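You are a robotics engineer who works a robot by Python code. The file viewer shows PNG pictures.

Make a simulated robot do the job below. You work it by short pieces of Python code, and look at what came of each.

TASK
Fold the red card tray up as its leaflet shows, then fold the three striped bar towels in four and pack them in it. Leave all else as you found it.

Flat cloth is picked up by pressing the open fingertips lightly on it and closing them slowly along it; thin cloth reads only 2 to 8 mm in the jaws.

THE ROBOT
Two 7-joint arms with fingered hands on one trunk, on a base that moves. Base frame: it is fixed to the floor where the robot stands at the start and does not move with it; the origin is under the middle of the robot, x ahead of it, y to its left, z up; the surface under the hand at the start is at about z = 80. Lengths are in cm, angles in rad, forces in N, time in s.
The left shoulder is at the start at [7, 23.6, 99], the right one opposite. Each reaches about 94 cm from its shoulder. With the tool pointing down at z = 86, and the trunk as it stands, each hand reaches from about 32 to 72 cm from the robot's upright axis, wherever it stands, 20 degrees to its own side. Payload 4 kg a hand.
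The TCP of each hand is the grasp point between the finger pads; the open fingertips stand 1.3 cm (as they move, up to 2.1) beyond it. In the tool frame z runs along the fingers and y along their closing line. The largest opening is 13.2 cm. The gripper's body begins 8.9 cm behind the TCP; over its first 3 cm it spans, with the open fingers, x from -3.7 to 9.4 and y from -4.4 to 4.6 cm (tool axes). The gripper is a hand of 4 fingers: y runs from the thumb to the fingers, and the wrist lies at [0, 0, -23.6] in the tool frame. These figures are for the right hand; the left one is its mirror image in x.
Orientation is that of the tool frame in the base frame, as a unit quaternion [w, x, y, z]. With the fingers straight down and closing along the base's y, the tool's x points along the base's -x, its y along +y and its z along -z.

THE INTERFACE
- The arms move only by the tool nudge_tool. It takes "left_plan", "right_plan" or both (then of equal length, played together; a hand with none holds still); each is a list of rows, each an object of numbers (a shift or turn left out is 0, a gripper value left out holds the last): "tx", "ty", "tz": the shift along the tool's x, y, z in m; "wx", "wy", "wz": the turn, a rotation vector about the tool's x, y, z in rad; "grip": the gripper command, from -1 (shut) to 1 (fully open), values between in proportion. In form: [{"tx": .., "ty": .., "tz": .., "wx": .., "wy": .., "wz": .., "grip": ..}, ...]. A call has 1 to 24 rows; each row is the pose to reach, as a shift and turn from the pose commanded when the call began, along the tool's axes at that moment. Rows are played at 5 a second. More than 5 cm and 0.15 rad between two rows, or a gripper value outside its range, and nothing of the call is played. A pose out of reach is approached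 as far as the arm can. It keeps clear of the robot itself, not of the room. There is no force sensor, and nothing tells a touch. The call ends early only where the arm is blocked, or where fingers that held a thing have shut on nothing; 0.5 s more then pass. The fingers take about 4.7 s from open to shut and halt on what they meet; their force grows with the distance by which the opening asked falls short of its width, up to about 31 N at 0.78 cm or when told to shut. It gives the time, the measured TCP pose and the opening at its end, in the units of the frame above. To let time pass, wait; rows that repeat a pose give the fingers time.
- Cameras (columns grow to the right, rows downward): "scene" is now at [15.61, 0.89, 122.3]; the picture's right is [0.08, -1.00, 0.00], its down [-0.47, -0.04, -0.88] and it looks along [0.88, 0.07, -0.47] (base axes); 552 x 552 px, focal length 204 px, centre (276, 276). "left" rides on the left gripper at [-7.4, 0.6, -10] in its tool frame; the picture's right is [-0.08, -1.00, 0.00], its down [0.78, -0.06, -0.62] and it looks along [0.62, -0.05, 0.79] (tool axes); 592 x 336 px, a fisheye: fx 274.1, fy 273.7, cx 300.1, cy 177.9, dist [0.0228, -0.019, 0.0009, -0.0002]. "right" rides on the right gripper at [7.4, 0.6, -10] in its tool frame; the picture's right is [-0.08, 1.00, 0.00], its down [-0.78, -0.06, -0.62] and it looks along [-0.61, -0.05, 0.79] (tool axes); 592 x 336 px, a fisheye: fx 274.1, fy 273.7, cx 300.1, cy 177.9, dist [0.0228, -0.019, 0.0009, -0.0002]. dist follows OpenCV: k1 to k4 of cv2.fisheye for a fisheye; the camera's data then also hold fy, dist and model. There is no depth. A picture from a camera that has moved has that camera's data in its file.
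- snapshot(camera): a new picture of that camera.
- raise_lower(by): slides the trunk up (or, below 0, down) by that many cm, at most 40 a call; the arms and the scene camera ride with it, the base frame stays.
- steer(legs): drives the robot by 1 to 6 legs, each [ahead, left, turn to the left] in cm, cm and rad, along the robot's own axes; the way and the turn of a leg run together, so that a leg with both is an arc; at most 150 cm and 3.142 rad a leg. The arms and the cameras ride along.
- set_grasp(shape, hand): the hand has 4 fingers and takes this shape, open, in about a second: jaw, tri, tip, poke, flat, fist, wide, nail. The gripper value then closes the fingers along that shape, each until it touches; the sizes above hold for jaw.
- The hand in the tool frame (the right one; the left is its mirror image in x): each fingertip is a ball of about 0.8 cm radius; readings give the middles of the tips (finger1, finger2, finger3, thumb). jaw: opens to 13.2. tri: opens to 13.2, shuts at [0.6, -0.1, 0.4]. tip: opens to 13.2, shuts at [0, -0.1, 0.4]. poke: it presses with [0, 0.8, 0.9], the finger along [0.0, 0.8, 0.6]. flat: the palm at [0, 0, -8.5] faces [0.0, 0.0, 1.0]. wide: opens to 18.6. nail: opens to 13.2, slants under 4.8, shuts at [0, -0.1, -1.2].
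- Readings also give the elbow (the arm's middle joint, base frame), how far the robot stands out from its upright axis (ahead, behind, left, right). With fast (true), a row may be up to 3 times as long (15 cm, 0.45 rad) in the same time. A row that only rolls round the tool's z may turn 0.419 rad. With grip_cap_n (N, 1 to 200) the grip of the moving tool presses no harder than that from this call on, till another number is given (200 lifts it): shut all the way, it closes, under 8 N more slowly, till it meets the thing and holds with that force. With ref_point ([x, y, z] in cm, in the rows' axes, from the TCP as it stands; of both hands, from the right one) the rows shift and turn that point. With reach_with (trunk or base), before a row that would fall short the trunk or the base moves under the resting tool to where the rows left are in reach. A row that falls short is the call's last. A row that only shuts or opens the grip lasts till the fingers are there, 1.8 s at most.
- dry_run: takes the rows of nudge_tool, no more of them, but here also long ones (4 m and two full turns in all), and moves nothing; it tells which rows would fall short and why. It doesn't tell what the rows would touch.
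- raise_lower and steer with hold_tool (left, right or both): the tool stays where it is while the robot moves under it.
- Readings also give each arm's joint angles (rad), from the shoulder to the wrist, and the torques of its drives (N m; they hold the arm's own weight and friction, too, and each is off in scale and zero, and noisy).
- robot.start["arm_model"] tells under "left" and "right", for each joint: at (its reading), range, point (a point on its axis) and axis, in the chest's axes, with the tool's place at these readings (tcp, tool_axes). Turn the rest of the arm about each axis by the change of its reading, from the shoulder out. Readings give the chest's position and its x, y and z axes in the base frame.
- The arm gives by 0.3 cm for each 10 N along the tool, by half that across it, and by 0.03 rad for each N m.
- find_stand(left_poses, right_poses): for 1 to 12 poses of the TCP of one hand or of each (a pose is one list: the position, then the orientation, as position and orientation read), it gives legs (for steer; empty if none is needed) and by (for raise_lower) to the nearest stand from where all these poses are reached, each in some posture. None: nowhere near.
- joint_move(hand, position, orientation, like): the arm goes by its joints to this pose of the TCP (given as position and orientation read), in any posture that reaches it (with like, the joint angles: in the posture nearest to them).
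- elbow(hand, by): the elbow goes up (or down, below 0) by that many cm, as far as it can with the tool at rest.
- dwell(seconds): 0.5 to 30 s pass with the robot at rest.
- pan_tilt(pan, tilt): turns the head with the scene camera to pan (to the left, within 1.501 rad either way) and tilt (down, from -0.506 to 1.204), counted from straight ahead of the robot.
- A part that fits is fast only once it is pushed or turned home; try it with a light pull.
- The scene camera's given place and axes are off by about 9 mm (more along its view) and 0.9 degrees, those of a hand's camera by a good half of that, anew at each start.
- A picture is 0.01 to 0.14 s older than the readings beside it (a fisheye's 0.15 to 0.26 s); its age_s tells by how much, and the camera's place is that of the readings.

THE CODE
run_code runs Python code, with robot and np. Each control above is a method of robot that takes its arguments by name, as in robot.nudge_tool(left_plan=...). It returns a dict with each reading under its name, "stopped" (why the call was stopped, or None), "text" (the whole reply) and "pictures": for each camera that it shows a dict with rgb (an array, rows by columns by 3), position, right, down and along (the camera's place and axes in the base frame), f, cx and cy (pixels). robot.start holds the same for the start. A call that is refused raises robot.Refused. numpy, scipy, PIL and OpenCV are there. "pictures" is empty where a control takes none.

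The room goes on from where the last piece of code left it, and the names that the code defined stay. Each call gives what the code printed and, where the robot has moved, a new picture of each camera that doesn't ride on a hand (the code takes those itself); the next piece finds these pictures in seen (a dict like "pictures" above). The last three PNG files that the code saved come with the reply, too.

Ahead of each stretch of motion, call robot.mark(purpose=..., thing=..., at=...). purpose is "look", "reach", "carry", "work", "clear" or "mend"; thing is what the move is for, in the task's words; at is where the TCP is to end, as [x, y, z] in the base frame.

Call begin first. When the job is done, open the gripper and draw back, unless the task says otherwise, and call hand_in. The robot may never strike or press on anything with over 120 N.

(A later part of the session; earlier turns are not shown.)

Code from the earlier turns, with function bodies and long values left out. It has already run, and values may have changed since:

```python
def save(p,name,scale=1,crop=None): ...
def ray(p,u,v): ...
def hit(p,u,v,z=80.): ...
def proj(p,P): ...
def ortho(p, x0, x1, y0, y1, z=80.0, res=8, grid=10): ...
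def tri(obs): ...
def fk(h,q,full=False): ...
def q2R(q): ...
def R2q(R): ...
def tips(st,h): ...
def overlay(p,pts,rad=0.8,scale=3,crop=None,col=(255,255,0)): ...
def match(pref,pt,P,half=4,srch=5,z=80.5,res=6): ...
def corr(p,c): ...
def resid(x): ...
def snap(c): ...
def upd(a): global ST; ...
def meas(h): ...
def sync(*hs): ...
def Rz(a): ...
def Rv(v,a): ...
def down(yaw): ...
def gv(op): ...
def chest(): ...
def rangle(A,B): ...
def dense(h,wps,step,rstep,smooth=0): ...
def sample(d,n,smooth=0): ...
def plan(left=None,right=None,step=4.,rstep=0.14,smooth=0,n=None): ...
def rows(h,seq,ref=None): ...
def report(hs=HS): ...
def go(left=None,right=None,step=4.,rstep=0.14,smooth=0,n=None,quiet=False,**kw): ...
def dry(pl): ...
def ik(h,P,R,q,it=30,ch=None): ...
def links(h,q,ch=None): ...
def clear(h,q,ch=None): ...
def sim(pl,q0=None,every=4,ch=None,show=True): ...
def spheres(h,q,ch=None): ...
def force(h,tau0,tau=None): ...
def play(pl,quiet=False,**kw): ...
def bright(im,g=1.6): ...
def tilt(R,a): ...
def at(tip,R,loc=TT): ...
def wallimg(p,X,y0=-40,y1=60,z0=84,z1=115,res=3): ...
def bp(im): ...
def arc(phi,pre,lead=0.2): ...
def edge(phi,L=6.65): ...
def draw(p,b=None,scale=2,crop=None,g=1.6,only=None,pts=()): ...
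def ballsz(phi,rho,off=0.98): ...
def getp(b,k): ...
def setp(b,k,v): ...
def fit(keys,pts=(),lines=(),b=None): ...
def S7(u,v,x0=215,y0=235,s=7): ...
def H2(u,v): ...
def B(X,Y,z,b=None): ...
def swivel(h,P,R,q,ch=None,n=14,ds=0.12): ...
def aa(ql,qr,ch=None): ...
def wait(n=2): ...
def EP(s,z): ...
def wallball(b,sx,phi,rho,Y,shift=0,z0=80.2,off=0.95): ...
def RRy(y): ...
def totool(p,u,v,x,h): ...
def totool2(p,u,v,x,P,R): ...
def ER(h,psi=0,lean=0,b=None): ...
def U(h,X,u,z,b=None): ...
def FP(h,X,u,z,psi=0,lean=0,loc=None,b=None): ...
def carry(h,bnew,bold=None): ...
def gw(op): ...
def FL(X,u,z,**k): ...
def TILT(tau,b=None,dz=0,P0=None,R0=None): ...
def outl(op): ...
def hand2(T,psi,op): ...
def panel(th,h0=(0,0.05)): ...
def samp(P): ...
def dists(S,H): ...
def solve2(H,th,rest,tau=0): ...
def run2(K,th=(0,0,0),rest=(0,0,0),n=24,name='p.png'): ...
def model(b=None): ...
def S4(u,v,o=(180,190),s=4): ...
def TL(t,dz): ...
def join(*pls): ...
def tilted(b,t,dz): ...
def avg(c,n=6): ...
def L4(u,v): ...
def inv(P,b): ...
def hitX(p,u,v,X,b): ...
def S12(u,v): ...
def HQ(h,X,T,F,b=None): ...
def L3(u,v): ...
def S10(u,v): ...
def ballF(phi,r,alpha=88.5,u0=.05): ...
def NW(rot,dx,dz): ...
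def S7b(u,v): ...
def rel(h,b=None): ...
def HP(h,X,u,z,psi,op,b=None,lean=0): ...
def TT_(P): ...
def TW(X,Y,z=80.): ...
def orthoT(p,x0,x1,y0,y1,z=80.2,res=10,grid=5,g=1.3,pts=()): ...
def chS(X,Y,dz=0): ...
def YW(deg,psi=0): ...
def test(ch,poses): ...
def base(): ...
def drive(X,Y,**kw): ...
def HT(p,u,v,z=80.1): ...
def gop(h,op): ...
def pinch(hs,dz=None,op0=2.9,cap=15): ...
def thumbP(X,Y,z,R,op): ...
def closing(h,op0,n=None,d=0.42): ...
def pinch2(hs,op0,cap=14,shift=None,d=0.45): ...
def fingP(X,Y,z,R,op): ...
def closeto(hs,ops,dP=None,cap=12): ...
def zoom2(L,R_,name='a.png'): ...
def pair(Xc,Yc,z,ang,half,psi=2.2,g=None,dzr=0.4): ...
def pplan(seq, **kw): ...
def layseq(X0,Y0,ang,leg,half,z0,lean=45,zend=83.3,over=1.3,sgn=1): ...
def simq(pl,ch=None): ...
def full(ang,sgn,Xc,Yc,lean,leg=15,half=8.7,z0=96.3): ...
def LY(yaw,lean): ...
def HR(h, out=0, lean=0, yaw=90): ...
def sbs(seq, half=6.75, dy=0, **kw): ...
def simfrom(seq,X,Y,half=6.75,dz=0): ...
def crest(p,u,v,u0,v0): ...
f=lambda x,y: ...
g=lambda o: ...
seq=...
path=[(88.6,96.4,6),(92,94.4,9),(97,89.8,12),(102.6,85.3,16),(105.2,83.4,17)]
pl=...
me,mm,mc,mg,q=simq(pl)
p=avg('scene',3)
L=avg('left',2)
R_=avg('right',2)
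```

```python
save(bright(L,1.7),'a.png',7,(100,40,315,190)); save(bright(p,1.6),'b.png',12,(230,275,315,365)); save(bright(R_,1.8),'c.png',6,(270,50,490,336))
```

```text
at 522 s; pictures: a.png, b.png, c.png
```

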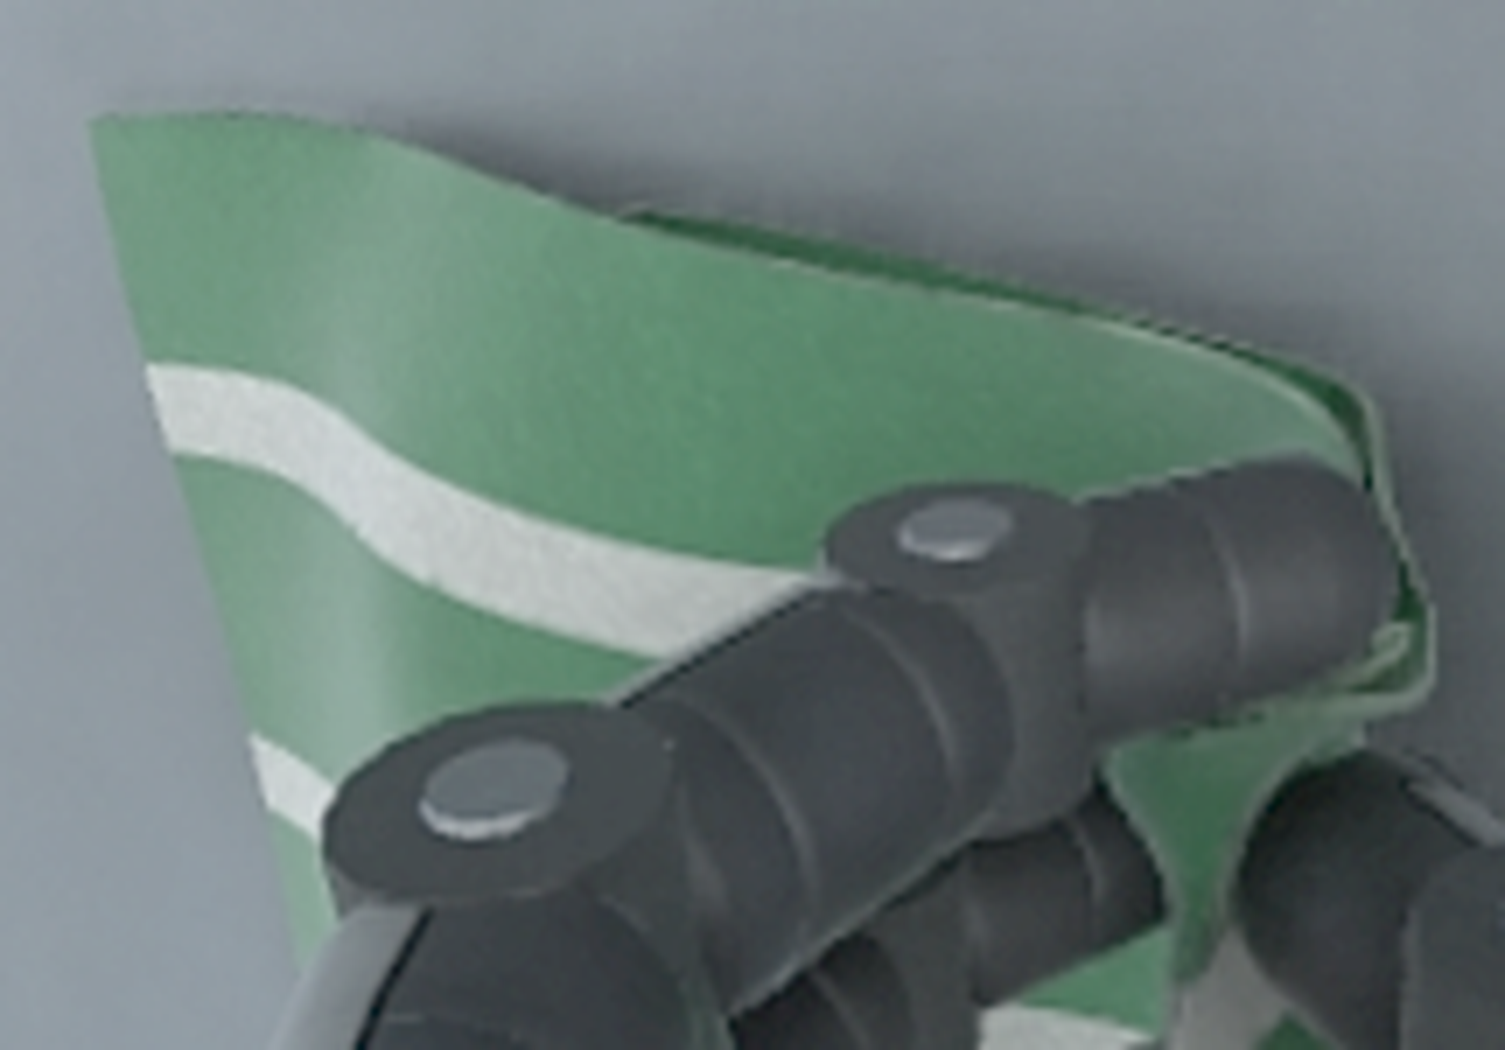

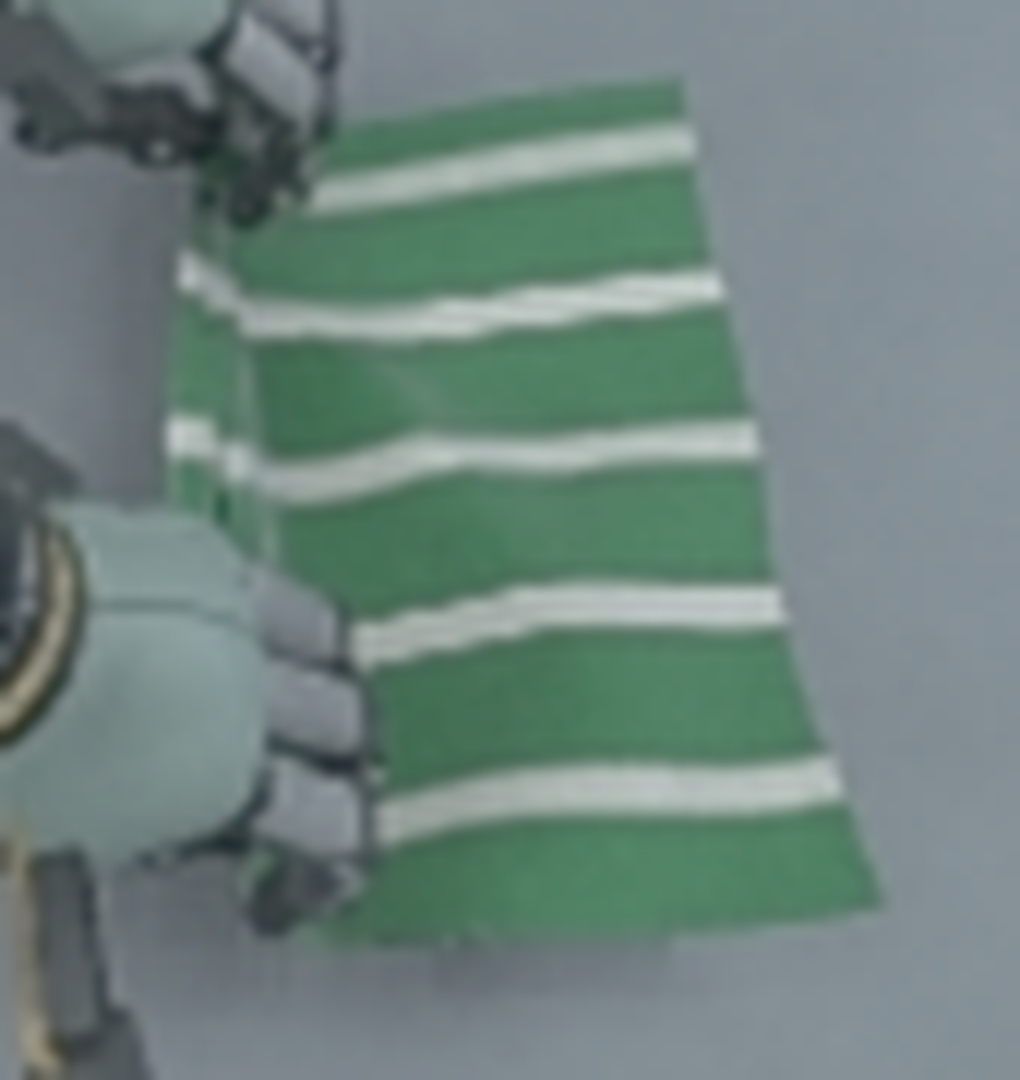

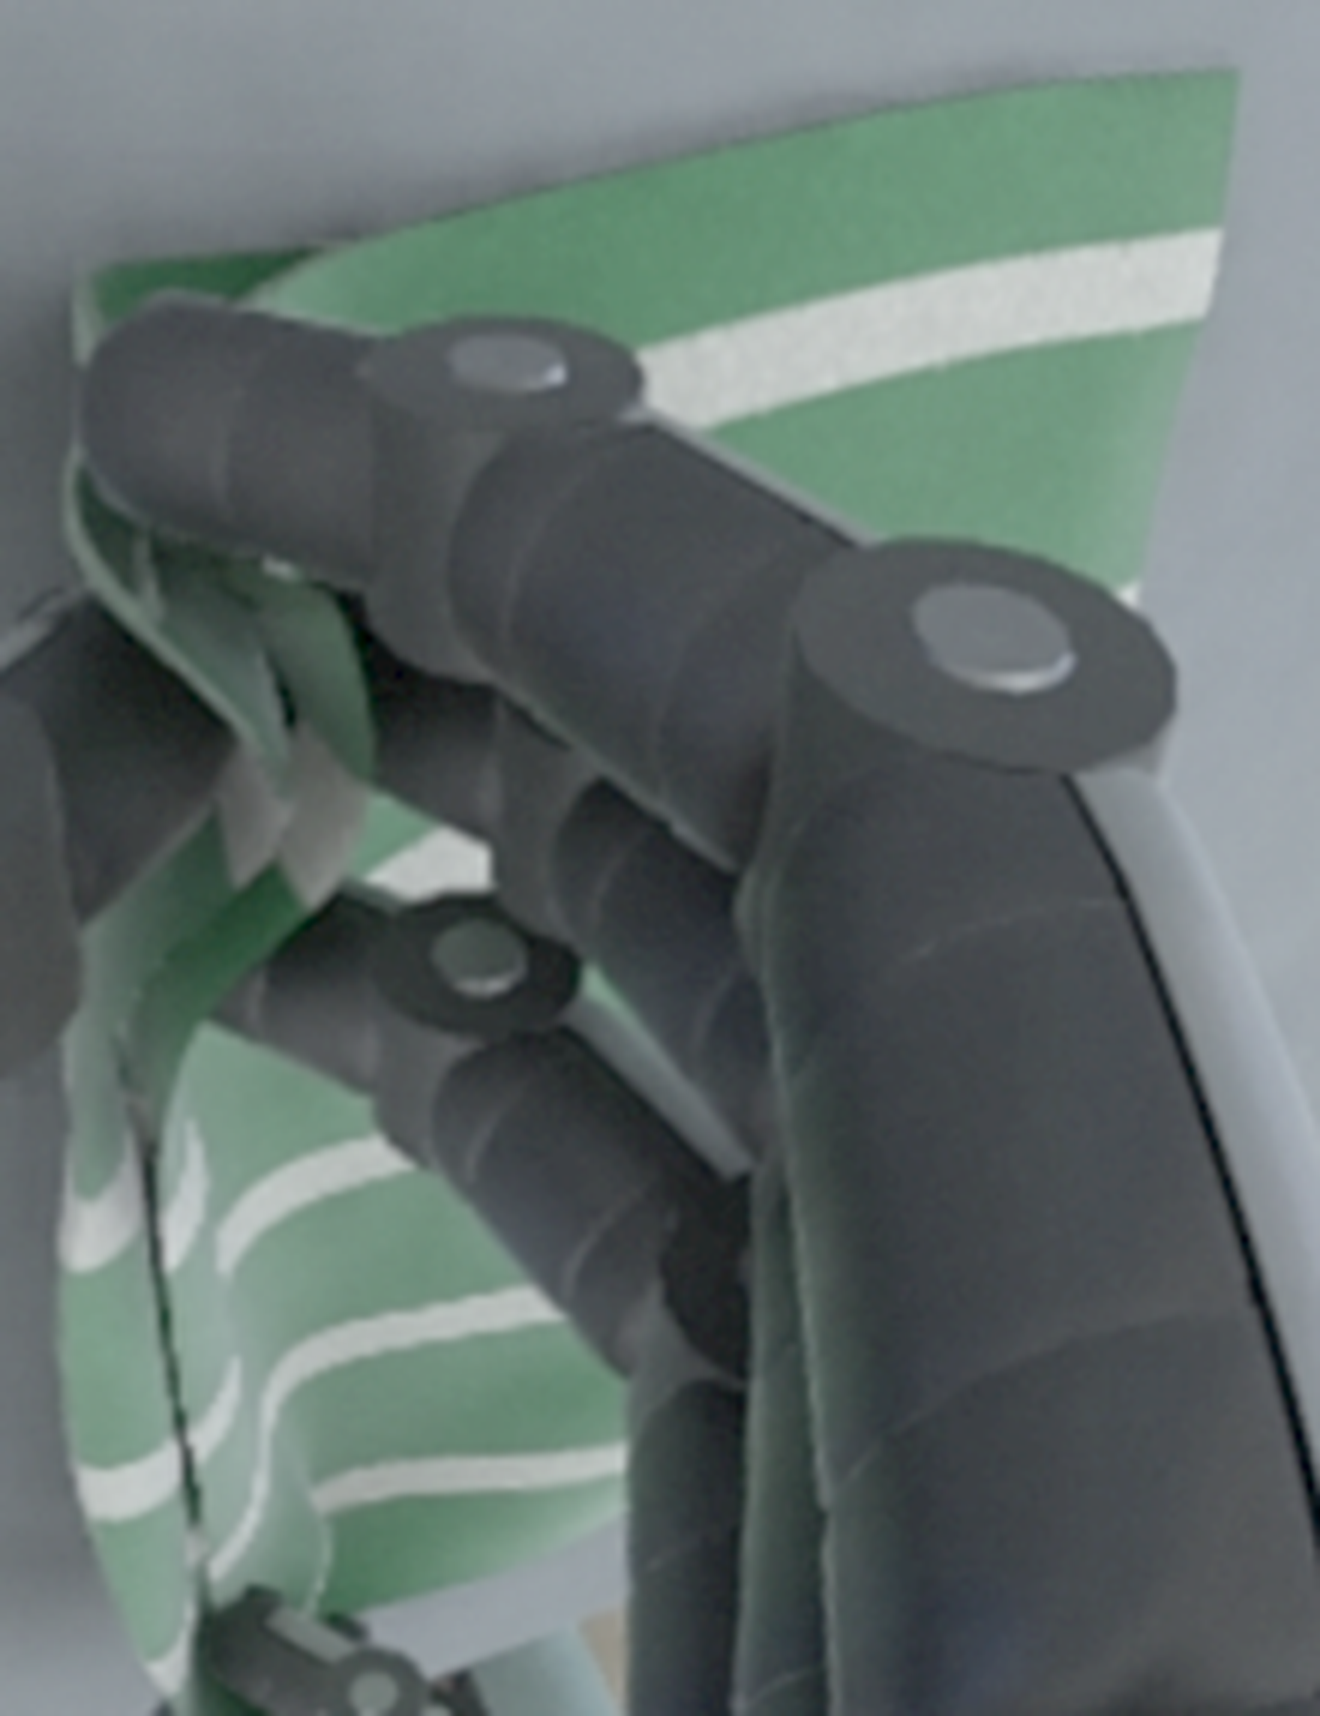

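```python
pathA=[(105,88,11,2.0),(106.5,95,4,2.0),(110,99.8,0,2.0),(112.5,99.3,-2,1.5)]
pathB=[(110.3,96.6,-6,1.5),(107,94.4,-9,1.5),(102,89.8,-12,1.6),(96.6,85.3,-15,1.6),(94,83.4,-15,1.5)]
mk=lambda path,xl=53.6,xr=73.4,yl=184,yr=180,g=None:plan(left=[(TW(xl,Y,z),LY(yl,l),-1,s) for Y,z,l,s in path],right=[(TW(xr,Y,z+.4),LY(yr,l),-1,s) for Y,z,l,s in path],rstep=0.11,smooth=1)
pl=mk(pathA+pathB+[(90,84,-8,2)]); sim(pl,every=5); dry(pl)
```

```text
4 left [ 1.87  0.4  -1.91  2.44 -1.13 -0.03  2.07] e0.000 elbow [ 72. 129. 134.] clr [61.2 40.4 20.2]
4 right [ 1.9  -0.15 -2.06  1.4  -1.2   0.4  -1.62] e0.000 elbow [ 68.  80. 135.] clr [42.8 25.4 20.6]
9 left [ 1.84  0.51 -1.6   2.51 -1.45  0.23  2.09] e0.000 elbow [ 71. 133. 134.] clr [65.5 41.7 26.7]
9 right [ 1.97 -0.16 -1.95  1.36 -1.2   0.48 -1.62] e0.000 elbow [ 67.  80. 138.] clr [43.8 25.4 27.1]
14 left [ 1.79  0.25 -1.73  2.36 -1.47  0.14  2.16] e0.000 elbow [ 73. 124. 132.] clr [60.5 38.8 22.2]
14 right [ 1.88  0.04 -1.95  1.55 -1.06  0.32 -1.6 ] e0.000 elbow [ 69.  73. 135.] clr [39.1 25.4 22.6]
19 left [ 1.7  -0.   -1.83  2.12 -1.46  0.08  2.17] e0.000 elbow [ 74. 115. 129.] clr [52.5 38.  17. ]
19 right [ 1.8   0.24 -2.01  1.68 -0.95  0.2  -1.68] e0.000 elbow [ 69.  66. 132.] clr [32.4 25.4 17.4]
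24 left [ 1.61 -0.23 -1.92  1.82 -1.45  0.07  2.12] e0.000 elbow [ 71. 108. 126.] clr [43.9 39.5 11.9]
24 right [ 1.72  0.41 -2.1   1.74 -0.84  0.13 -1.81] e0.000 elbow [ 67.  60. 129.] clr [26.1 25.4 12.3]
28 left [ 1.58 -0.3  -1.91  1.71 -1.36  0.02  2.08] e0.000 elbow [ 70. 106. 124.] clr [41.2 40.3 11.1]
28 right [ 1.76  0.45 -2.17  1.76 -0.9   0.11 -1.86] e0.000 elbow [ 66.  59. 130.] clr [25.8 25.4 11.5]
rows 29 min leaflet/wall/table {'left': [41.2, 38.0, 10.5], 'right': [24.6, 25.4, 10.9]} arm-arm 3.4 ikerr 0.000
left hand would fall short: row 8, 9 (row 8: joint 4, 5 at its end (1 is at the shoulder); short by 0.7 cm and 0.017 rad; the last pose is in reach with the trunk moved by 10.0 cm; with reach_with the robot looks for a place from which the rows are in reach)
left fingertips at the last pose, as now bent (base frame): [[58.2, 85.4, 83.7], [60.5, 84.3, 83.1], [62.8, 85.2, 83.7], [60.5, 86.0, 84.0]]
right fingertips at the last pose, as now bent (base frame): [[82.5, 83.5, 84.1], [80.1, 82.7, 83.6], [77.9, 83.9, 84.1], [80.3, 84.4, 84.4]]
at 522 s; pictures: scene
```

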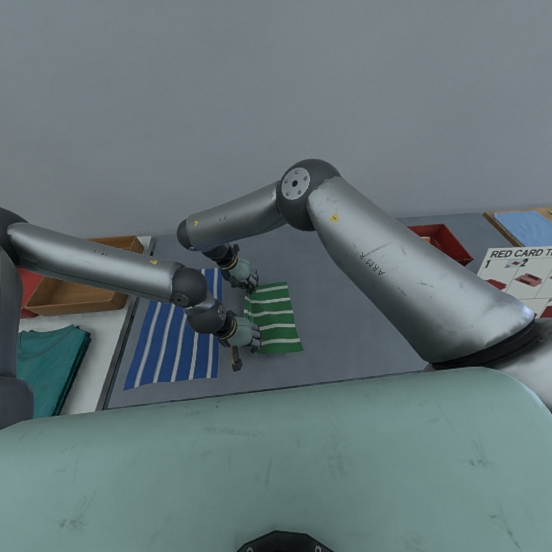

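```python
def mk(path,yl=184,yr=180,half=9.9):
    return plan(left=[(TW(X-half,Y,z),LY(yl,l),-1,s) for X,Y,z,l,s in path],right=[(TW(X+half,Y,z+.4),LY(yr,l),-1,s) for X,Y,z,l,s in path],rstep=0.11,smooth=1)
pathA=[(63.5,105,88,11,2.0),(64.5,106.5,95,4,2.0),(66.5,109,99.8,0,2.0),(67,111,99.3,-2,1.5)]
pathB=[(67,108.8,96.6,-6,1.5),(67,105.5,94.4,-9,1.5),(67,100.5,89.8,-12,1.6),(67,95.1,85.3,-15,1.6),(67,92.6,83.4,-15,1.5)]
pl=mk(pathA+pathB+[(67,88.5,84,-8,2)]); me,mm,mc,mg,q=simq(pl); print(me,mm,mc,mg); dry(pl)
robot.mark(purpose='mend',thing='green striped bar towel (corner tucked under)',at=TW(67,111,99.5).tolist())
ok=play(mk(pathA))
p=avg('scene',3); L=avg('left',2); R_=avg('right',2)
save(bright(p,1.3),'a.png',8,(170,225,285,355)); save(bright(L,1.3),'b.png',2); save(bright(R_,1.5),'c.png',2)
```

```text
8.73267272307504e-05 3.435892463409239 [24.91568843 21.93700581 10.50390473] 0.031350060326592544
every row is in reach
left fingertips at the last pose, as now bent (base frame): [[61.6, 83.6, 83.7], [63.9, 82.6, 83.1], [66.2, 83.5, 83.7], [63.9, 84.3, 84.0]]
right fingertips at the last pose, as now bent (base frame): [[85.9, 81.7, 84.1], [83.5, 81.0, 83.6], [81.3, 82.1, 84.1], [83.6, 82.7, 84.4]]
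left t 524.2 P [ 65.65 106.55  99.35] err [0.07 0.34 0.05] [-0.003 -0.001 -0.004] open 0.12 
   q [2.056, 0.483, -1.869, 2.414, -1.243, 0.243, 1.974] tau [13.82, -0.64, 7.42, -1.59, 0.23, 0.9, 0.02] 
   elbow [69.1, 132.28, 139.71] tips [[-2.38, 0.36, 0.28], [0.01, 1.39, 0.56], [2.27, 0.36, 0.31], [-0.05, -0.34, 0.16]]
right t 524.2 P [ 85.36 104.96  99.71] err [0.04 0.29 0.01] [-0.005 -0.001  0.004] open 0.02 
   q [1.962, -0.188, -2.002, 1.223, -1.183, 0.531, -1.714] tau [23.02, 6.72, 8.19, -4.12, 0.25, -0.78, 0.12] 
   elbow [67.4, 80.9, 137.09] tips [[2.3, 0.38, 0.3], [0.05, 1.39, 0.58], [-2.34, 0.4, 0.27], [-0.04, -0.37, 0.25]]
at 526 s; pictures: scene, a.png, b.png, c.png
```

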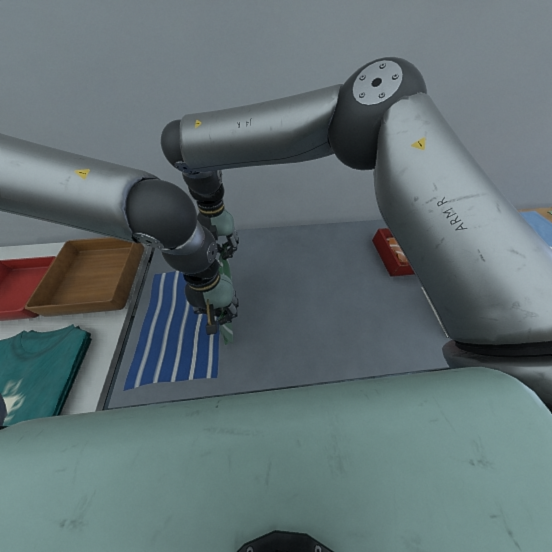

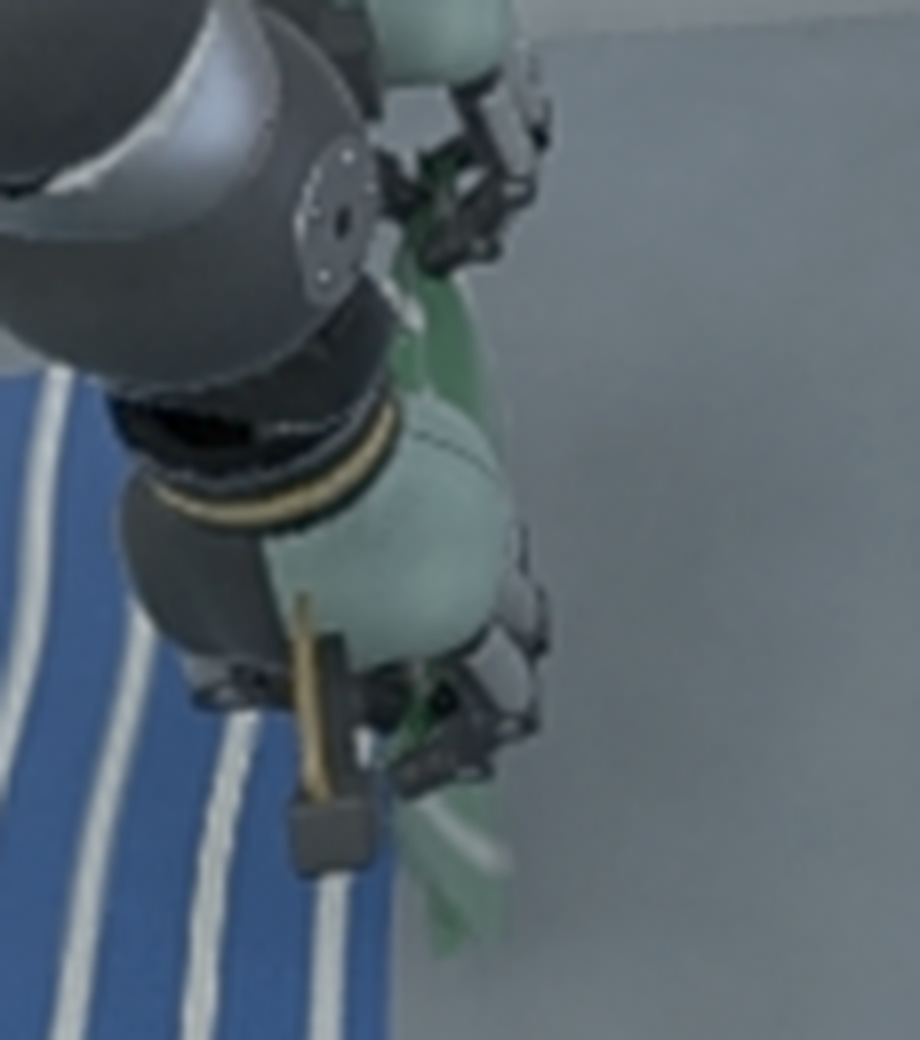

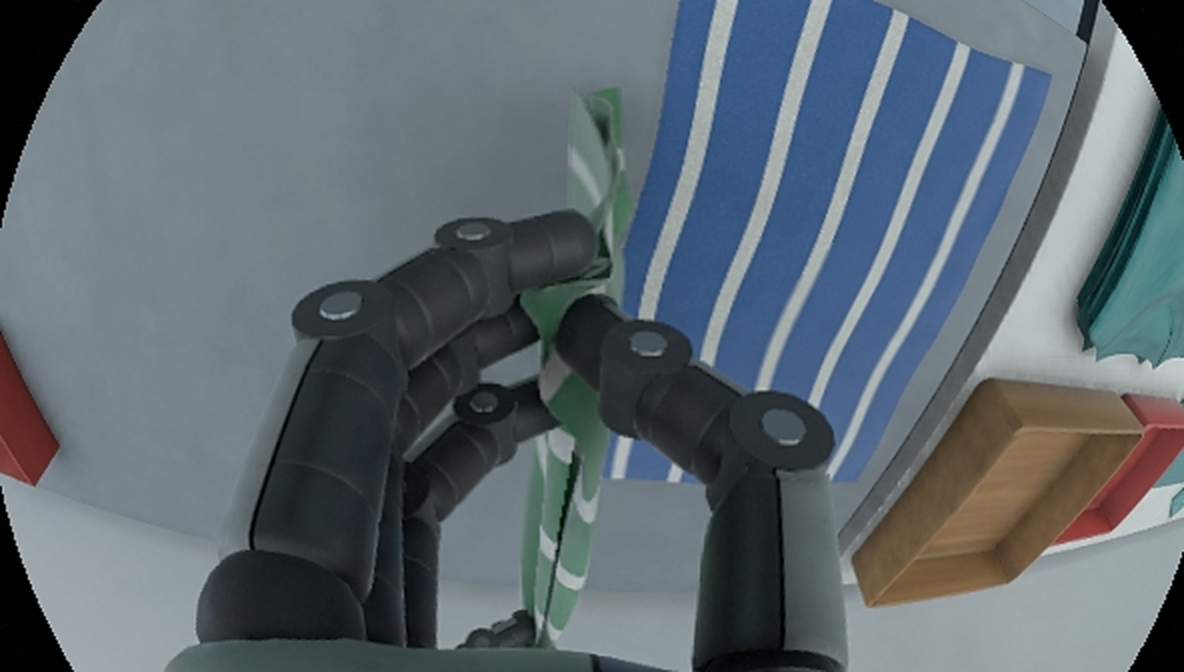

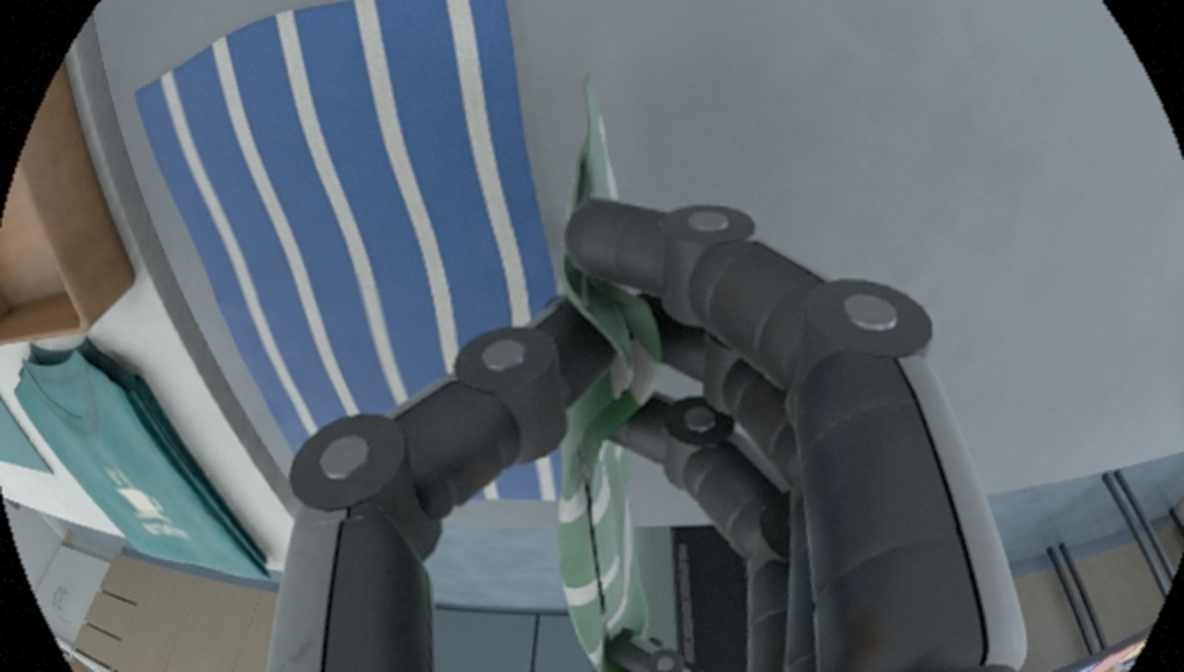

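```python
robot.mark(purpose='work',thing='green striped bar towel (lay it down folded in half)',at=TW(67,92.6,83.5).tolist())
pathB=[(67,109,96.9,-7,1.5),(67,104.5,94.6,-10,1.6),(67,99.5,89.8,-12,1.6),(67,94.3,85.3,-15,1.6),(67,91.8,83.4,-15,1.5)]
ok=play(mk(pathB))
p=avg('scene',3); L=avg('left',2); R_=avg('right',2)
save(np.hstack([orthoT(q,48,88,80,120,80.2,12) for q in (L,p,R_)]),'a.png')
save(bright(L,1.3),'b.png',2); save(bright(R_,1.5),'c.png',2)
```

```text
left t 530.2 P [64.08 87.13 83.43] err [0.   0.06 0.03] [0.002 0.003 0.003] open 0.12 
   q [1.733, -0.394, -2.087, 1.609, -1.229, 0.234, 2.039] tau [15.44, 1.83, 8.26, -1.71, -0.33, 0.22, -0.01] 
   elbow [68.61, 102.9, 128.91] tips [[-2.38, 0.36, 0.28], [0.01, 1.39, 0.56], [2.28, 0.29, 0.26], [-0.05, -0.34, 0.16]]
right t 530.2 P [83.8  85.58 83.82] err [-0.02  0.05  0.02] [-0.001 -0.002  0.003] open 0.01 
   q [1.696, 0.457, -2.131, 1.635, -0.819, 0.178, -1.955] tau [22.84, 0.68, 10.17, -0.46, 0.49, -0.02, 0.08] 
   elbow [66.21, 58.7, 127.8] tips [[2.3, 0.38, 0.3], [0.05, 1.39, 0.58], [-2.32, 0.3, 0.24], [-0.04, -0.37, 0.25]]
at 530 s; pictures: scene, a.png, b.png, c.png
```

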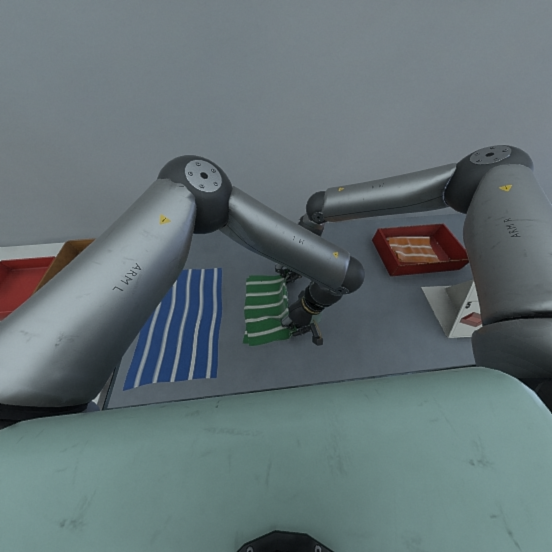

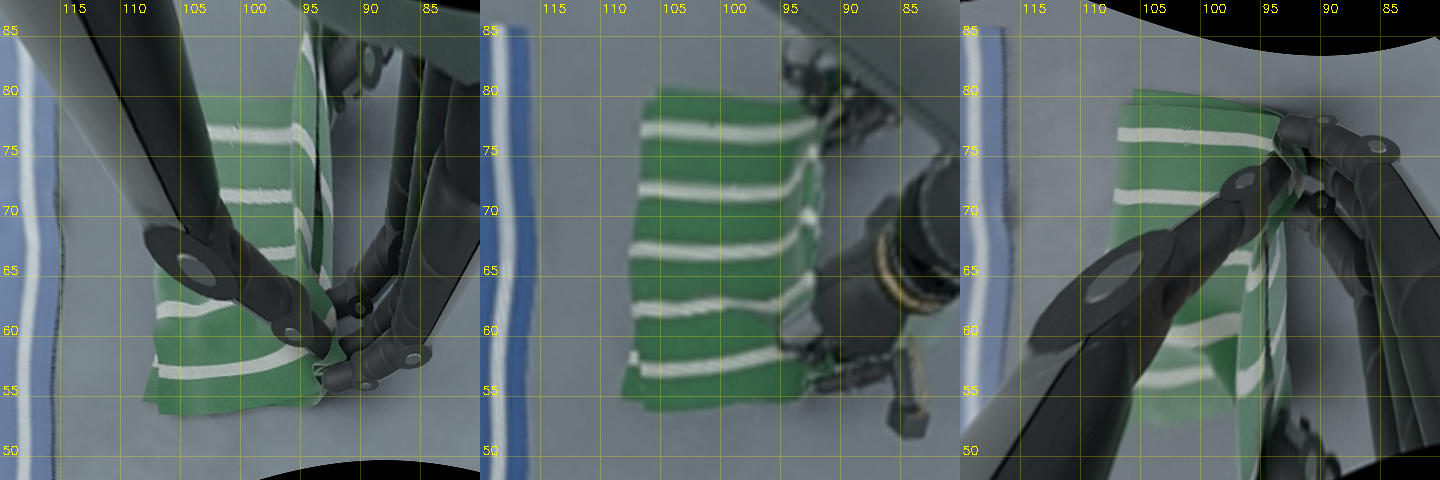

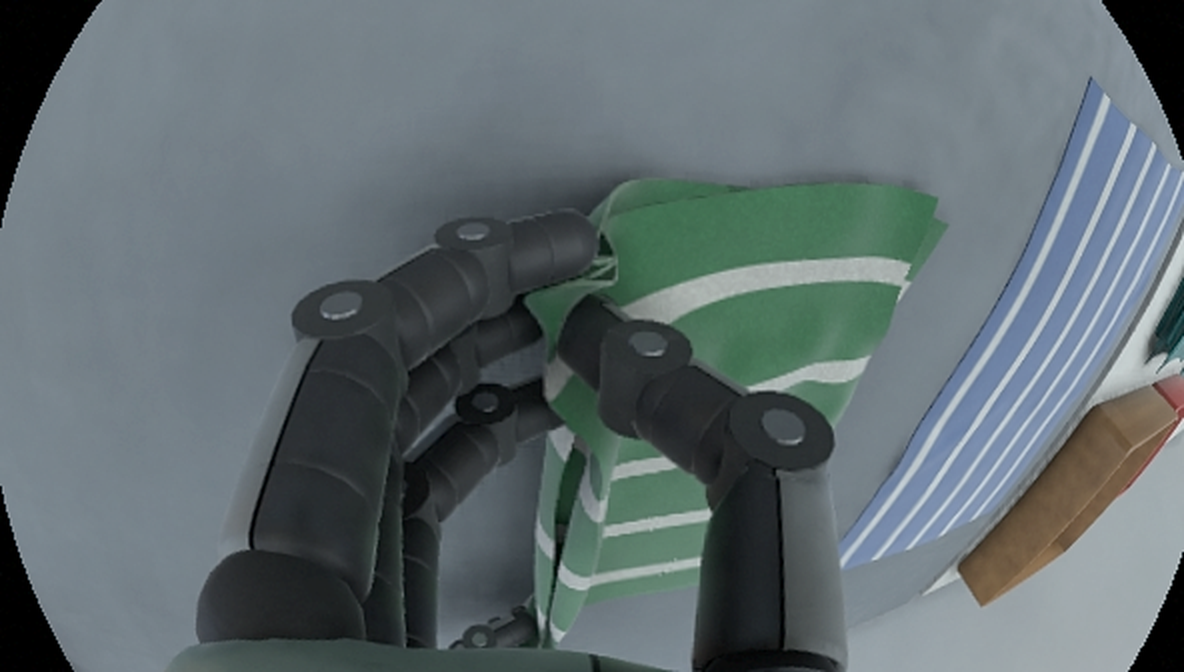

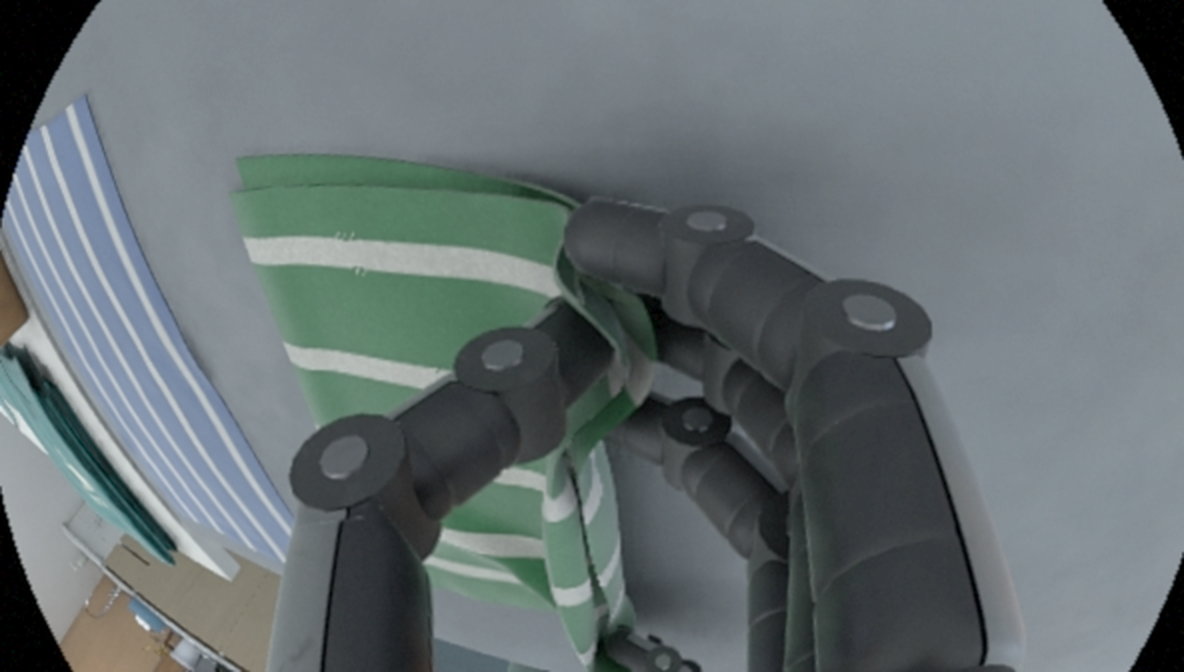

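```python
S=avg('scene',4); L=avg('left',3); R_=avg('right',3)
save(bright(S,1.3),'s.png',2)
save(np.vstack([bright(L,1.5),bright(R_,1.8)]),'h.png',1.6)
save(orthoT(S,40,100,70,150,z=80.4,res=12),'o.png')
```

```text
at 530 s; pictures: s.png, h.png, o.png
```

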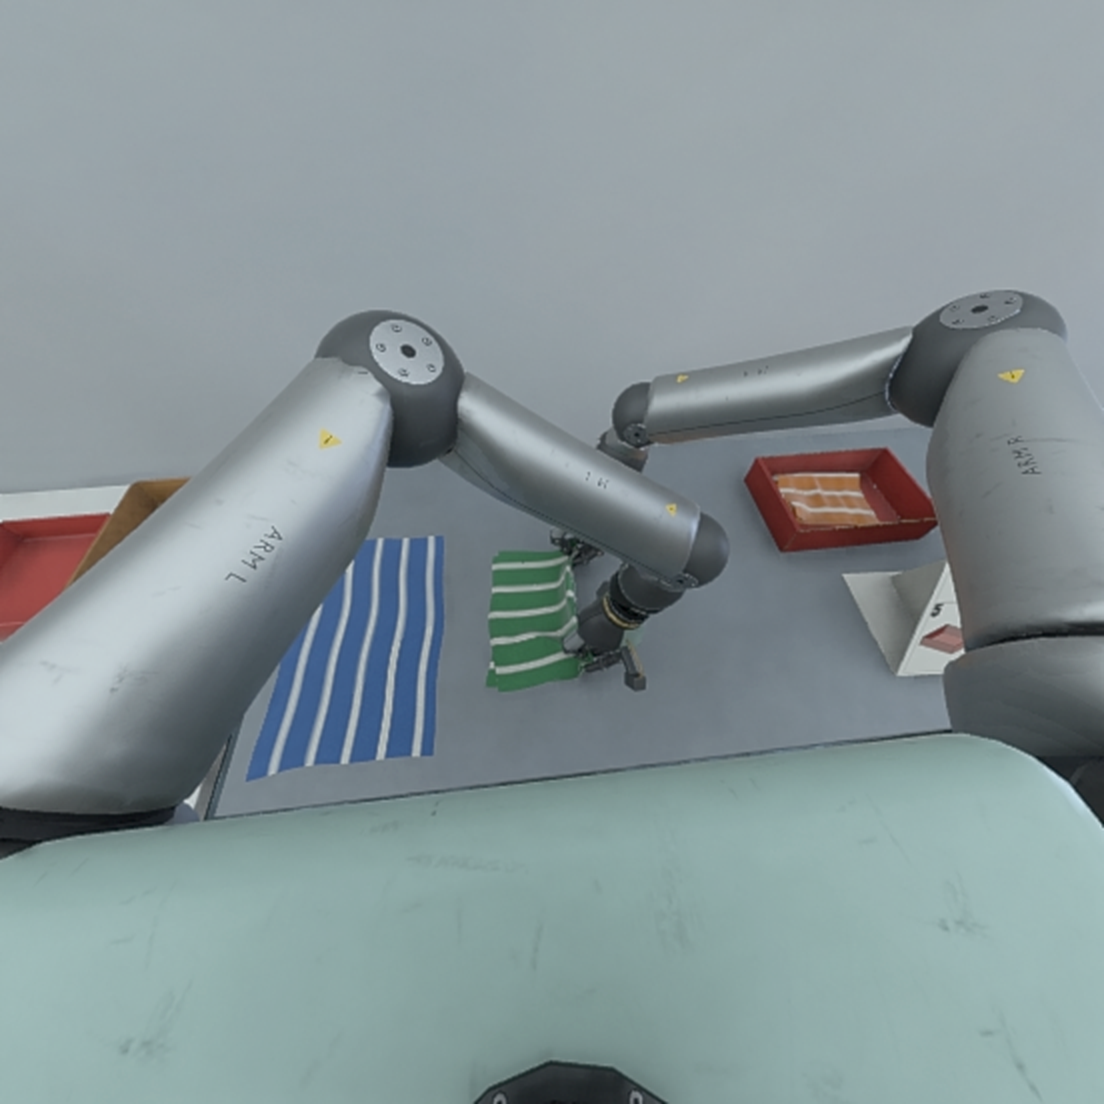

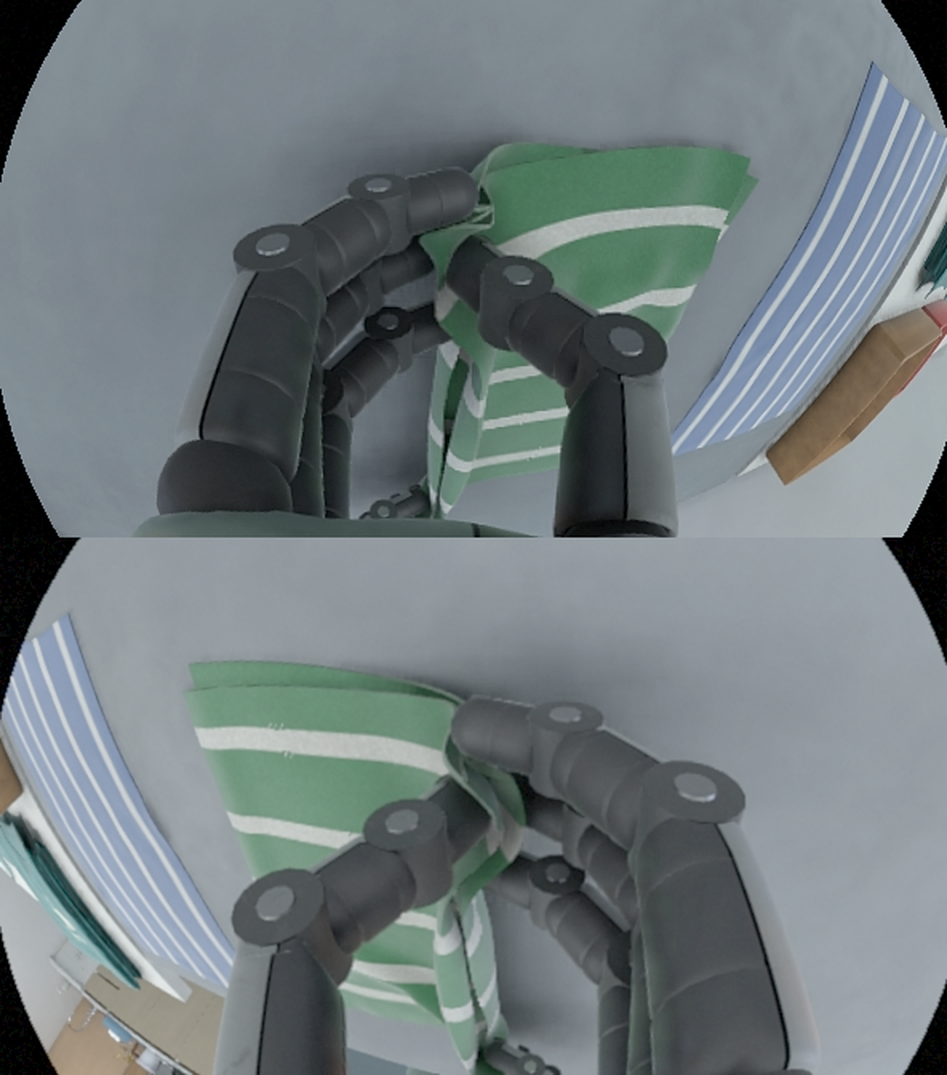

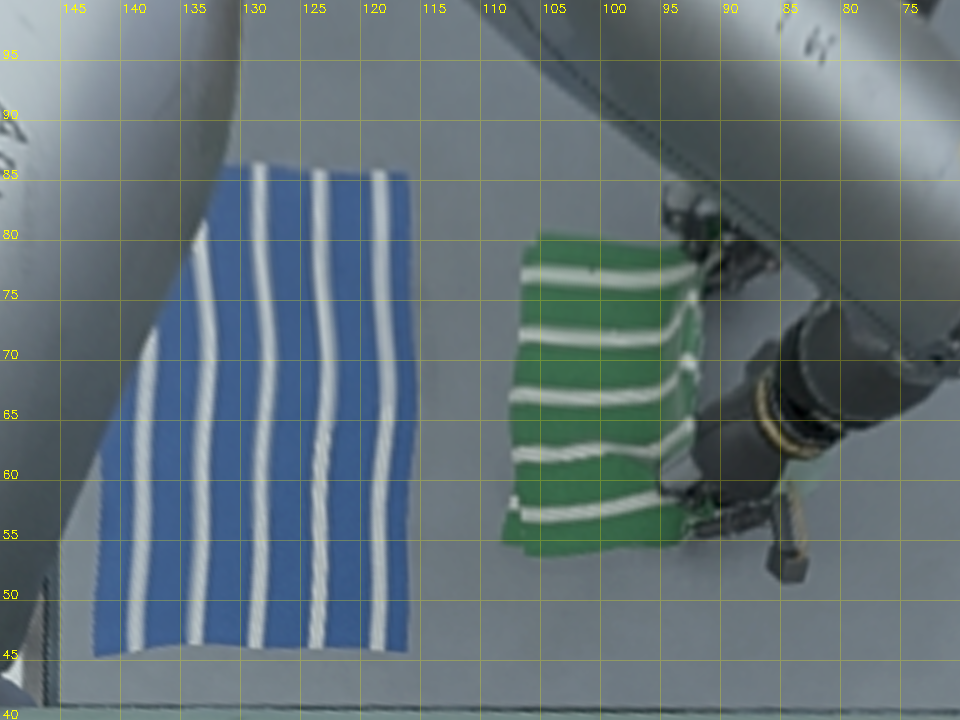

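```python
def rel(seq,X=67.0,yl=184,yr=180,half=9.9):
    W={'left':[(TW(X-half,Y,z),LY(yl,l),gop('left',g),s) for Y,z,l,g,s in seq],
       'right':[(TW(X+half,Y,z+.4),LY(yr,l),gop('right',g),s) for Y,z,l,g,s in seq]}
    return plan(**W,rstep=0.11)
seq=[(91.8,83.4,-15,1.6,1.0),(88.8,83.2,-11,3.2,1.2),(85.8,84.0,-7,3.6,1.5),(85.3,88.5,-3,4.0,2.2)]
pl=rel(seq)
print(len(pl['left']), simq(pl)[:4]); dry(pl)
```

```text
10 (np.float64(5.6097065465243986e-05), np.float64(6.468575085416323), array([24.12526186, 21.93717967, 10.18823548]), np.float64(0.0))
every row is in reach
left fingertips at the last pose, as now bent (base frame): [[61.3, 80.4, 88.2], [63.6, 79.3, 87.9], [65.9, 80.4, 88.2], [63.6, 81.1, 88.5]]
right fingertips at the last pose, as now bent (base frame): [[85.6, 78.5, 88.6], [83.2, 77.7, 88.2], [81.0, 79.0, 88.6], [83.4, 79.5, 88.7]]
at 530 s; pictures: scene
```

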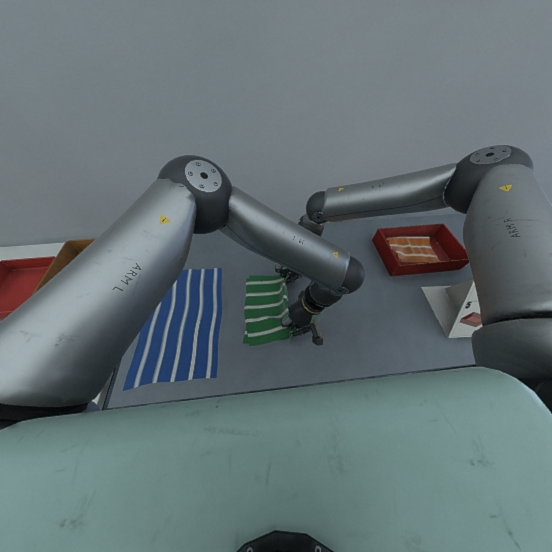

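```python
robot.mark(purpose='clear',thing='green striped bar towel',at=[float(x) for x in TW(67,85.3,88.5)])
play(pl,grip_cap_n=13)
S=avg('scene',4); L=avg('left',3); R_=avg('right',3)
save(np.vstack([bright(L,1.5),bright(R_,1.8)]),'h.png',1.6)
save(np.hstack([orthoT(S,48,86,80,114,z=80.6,res=14),orthoT(L,48,86,80,114,z=80.6,res=14),orthoT(R_,48,86,80,114,z=80.6,res=14,g=1.7)]),'o.png')
```

```text
left t 533.5 P [63.54 80.64 88.59] err [-0.03  0.05  0.09] [-0.    -0.004  0.002] open 3.83 
   q [1.791, -0.33, -1.92, 1.653, -1.185, 0.187, 2.054] tau [14.61, 2.24, 8.78, -2.48, -0.13, 0.14, -0.05] 
   elbow [69.29, 104.59, 131.19] tips [[-2.31, 2.8, 0.55], [-0.09, 2.79, 0.58], [2.38, 2.76, 0.48], [0.04, -2.89, 0.35]]
right t 533.5 P [83.31 79.09 88.94] err [-0.    0.04  0.04] [ 0.002 -0.     0.002] open 3.85 
   q [1.871, 0.456, -2.189, 1.698, -1.011, 0.225, -1.927] tau [21.31, 0.03, 9.45, -1.47, 0.12, 0.05, 0.03] 
   elbow [65.29, 58.79, 133.22] tips [[2.31, 2.71, 0.54], [-0.01, 2.86, 0.51], [-2.31, 2.77, 0.49], [0.05, -2.96, 0.37]]
at 534 s; pictures: scene, h.png, o.png
```

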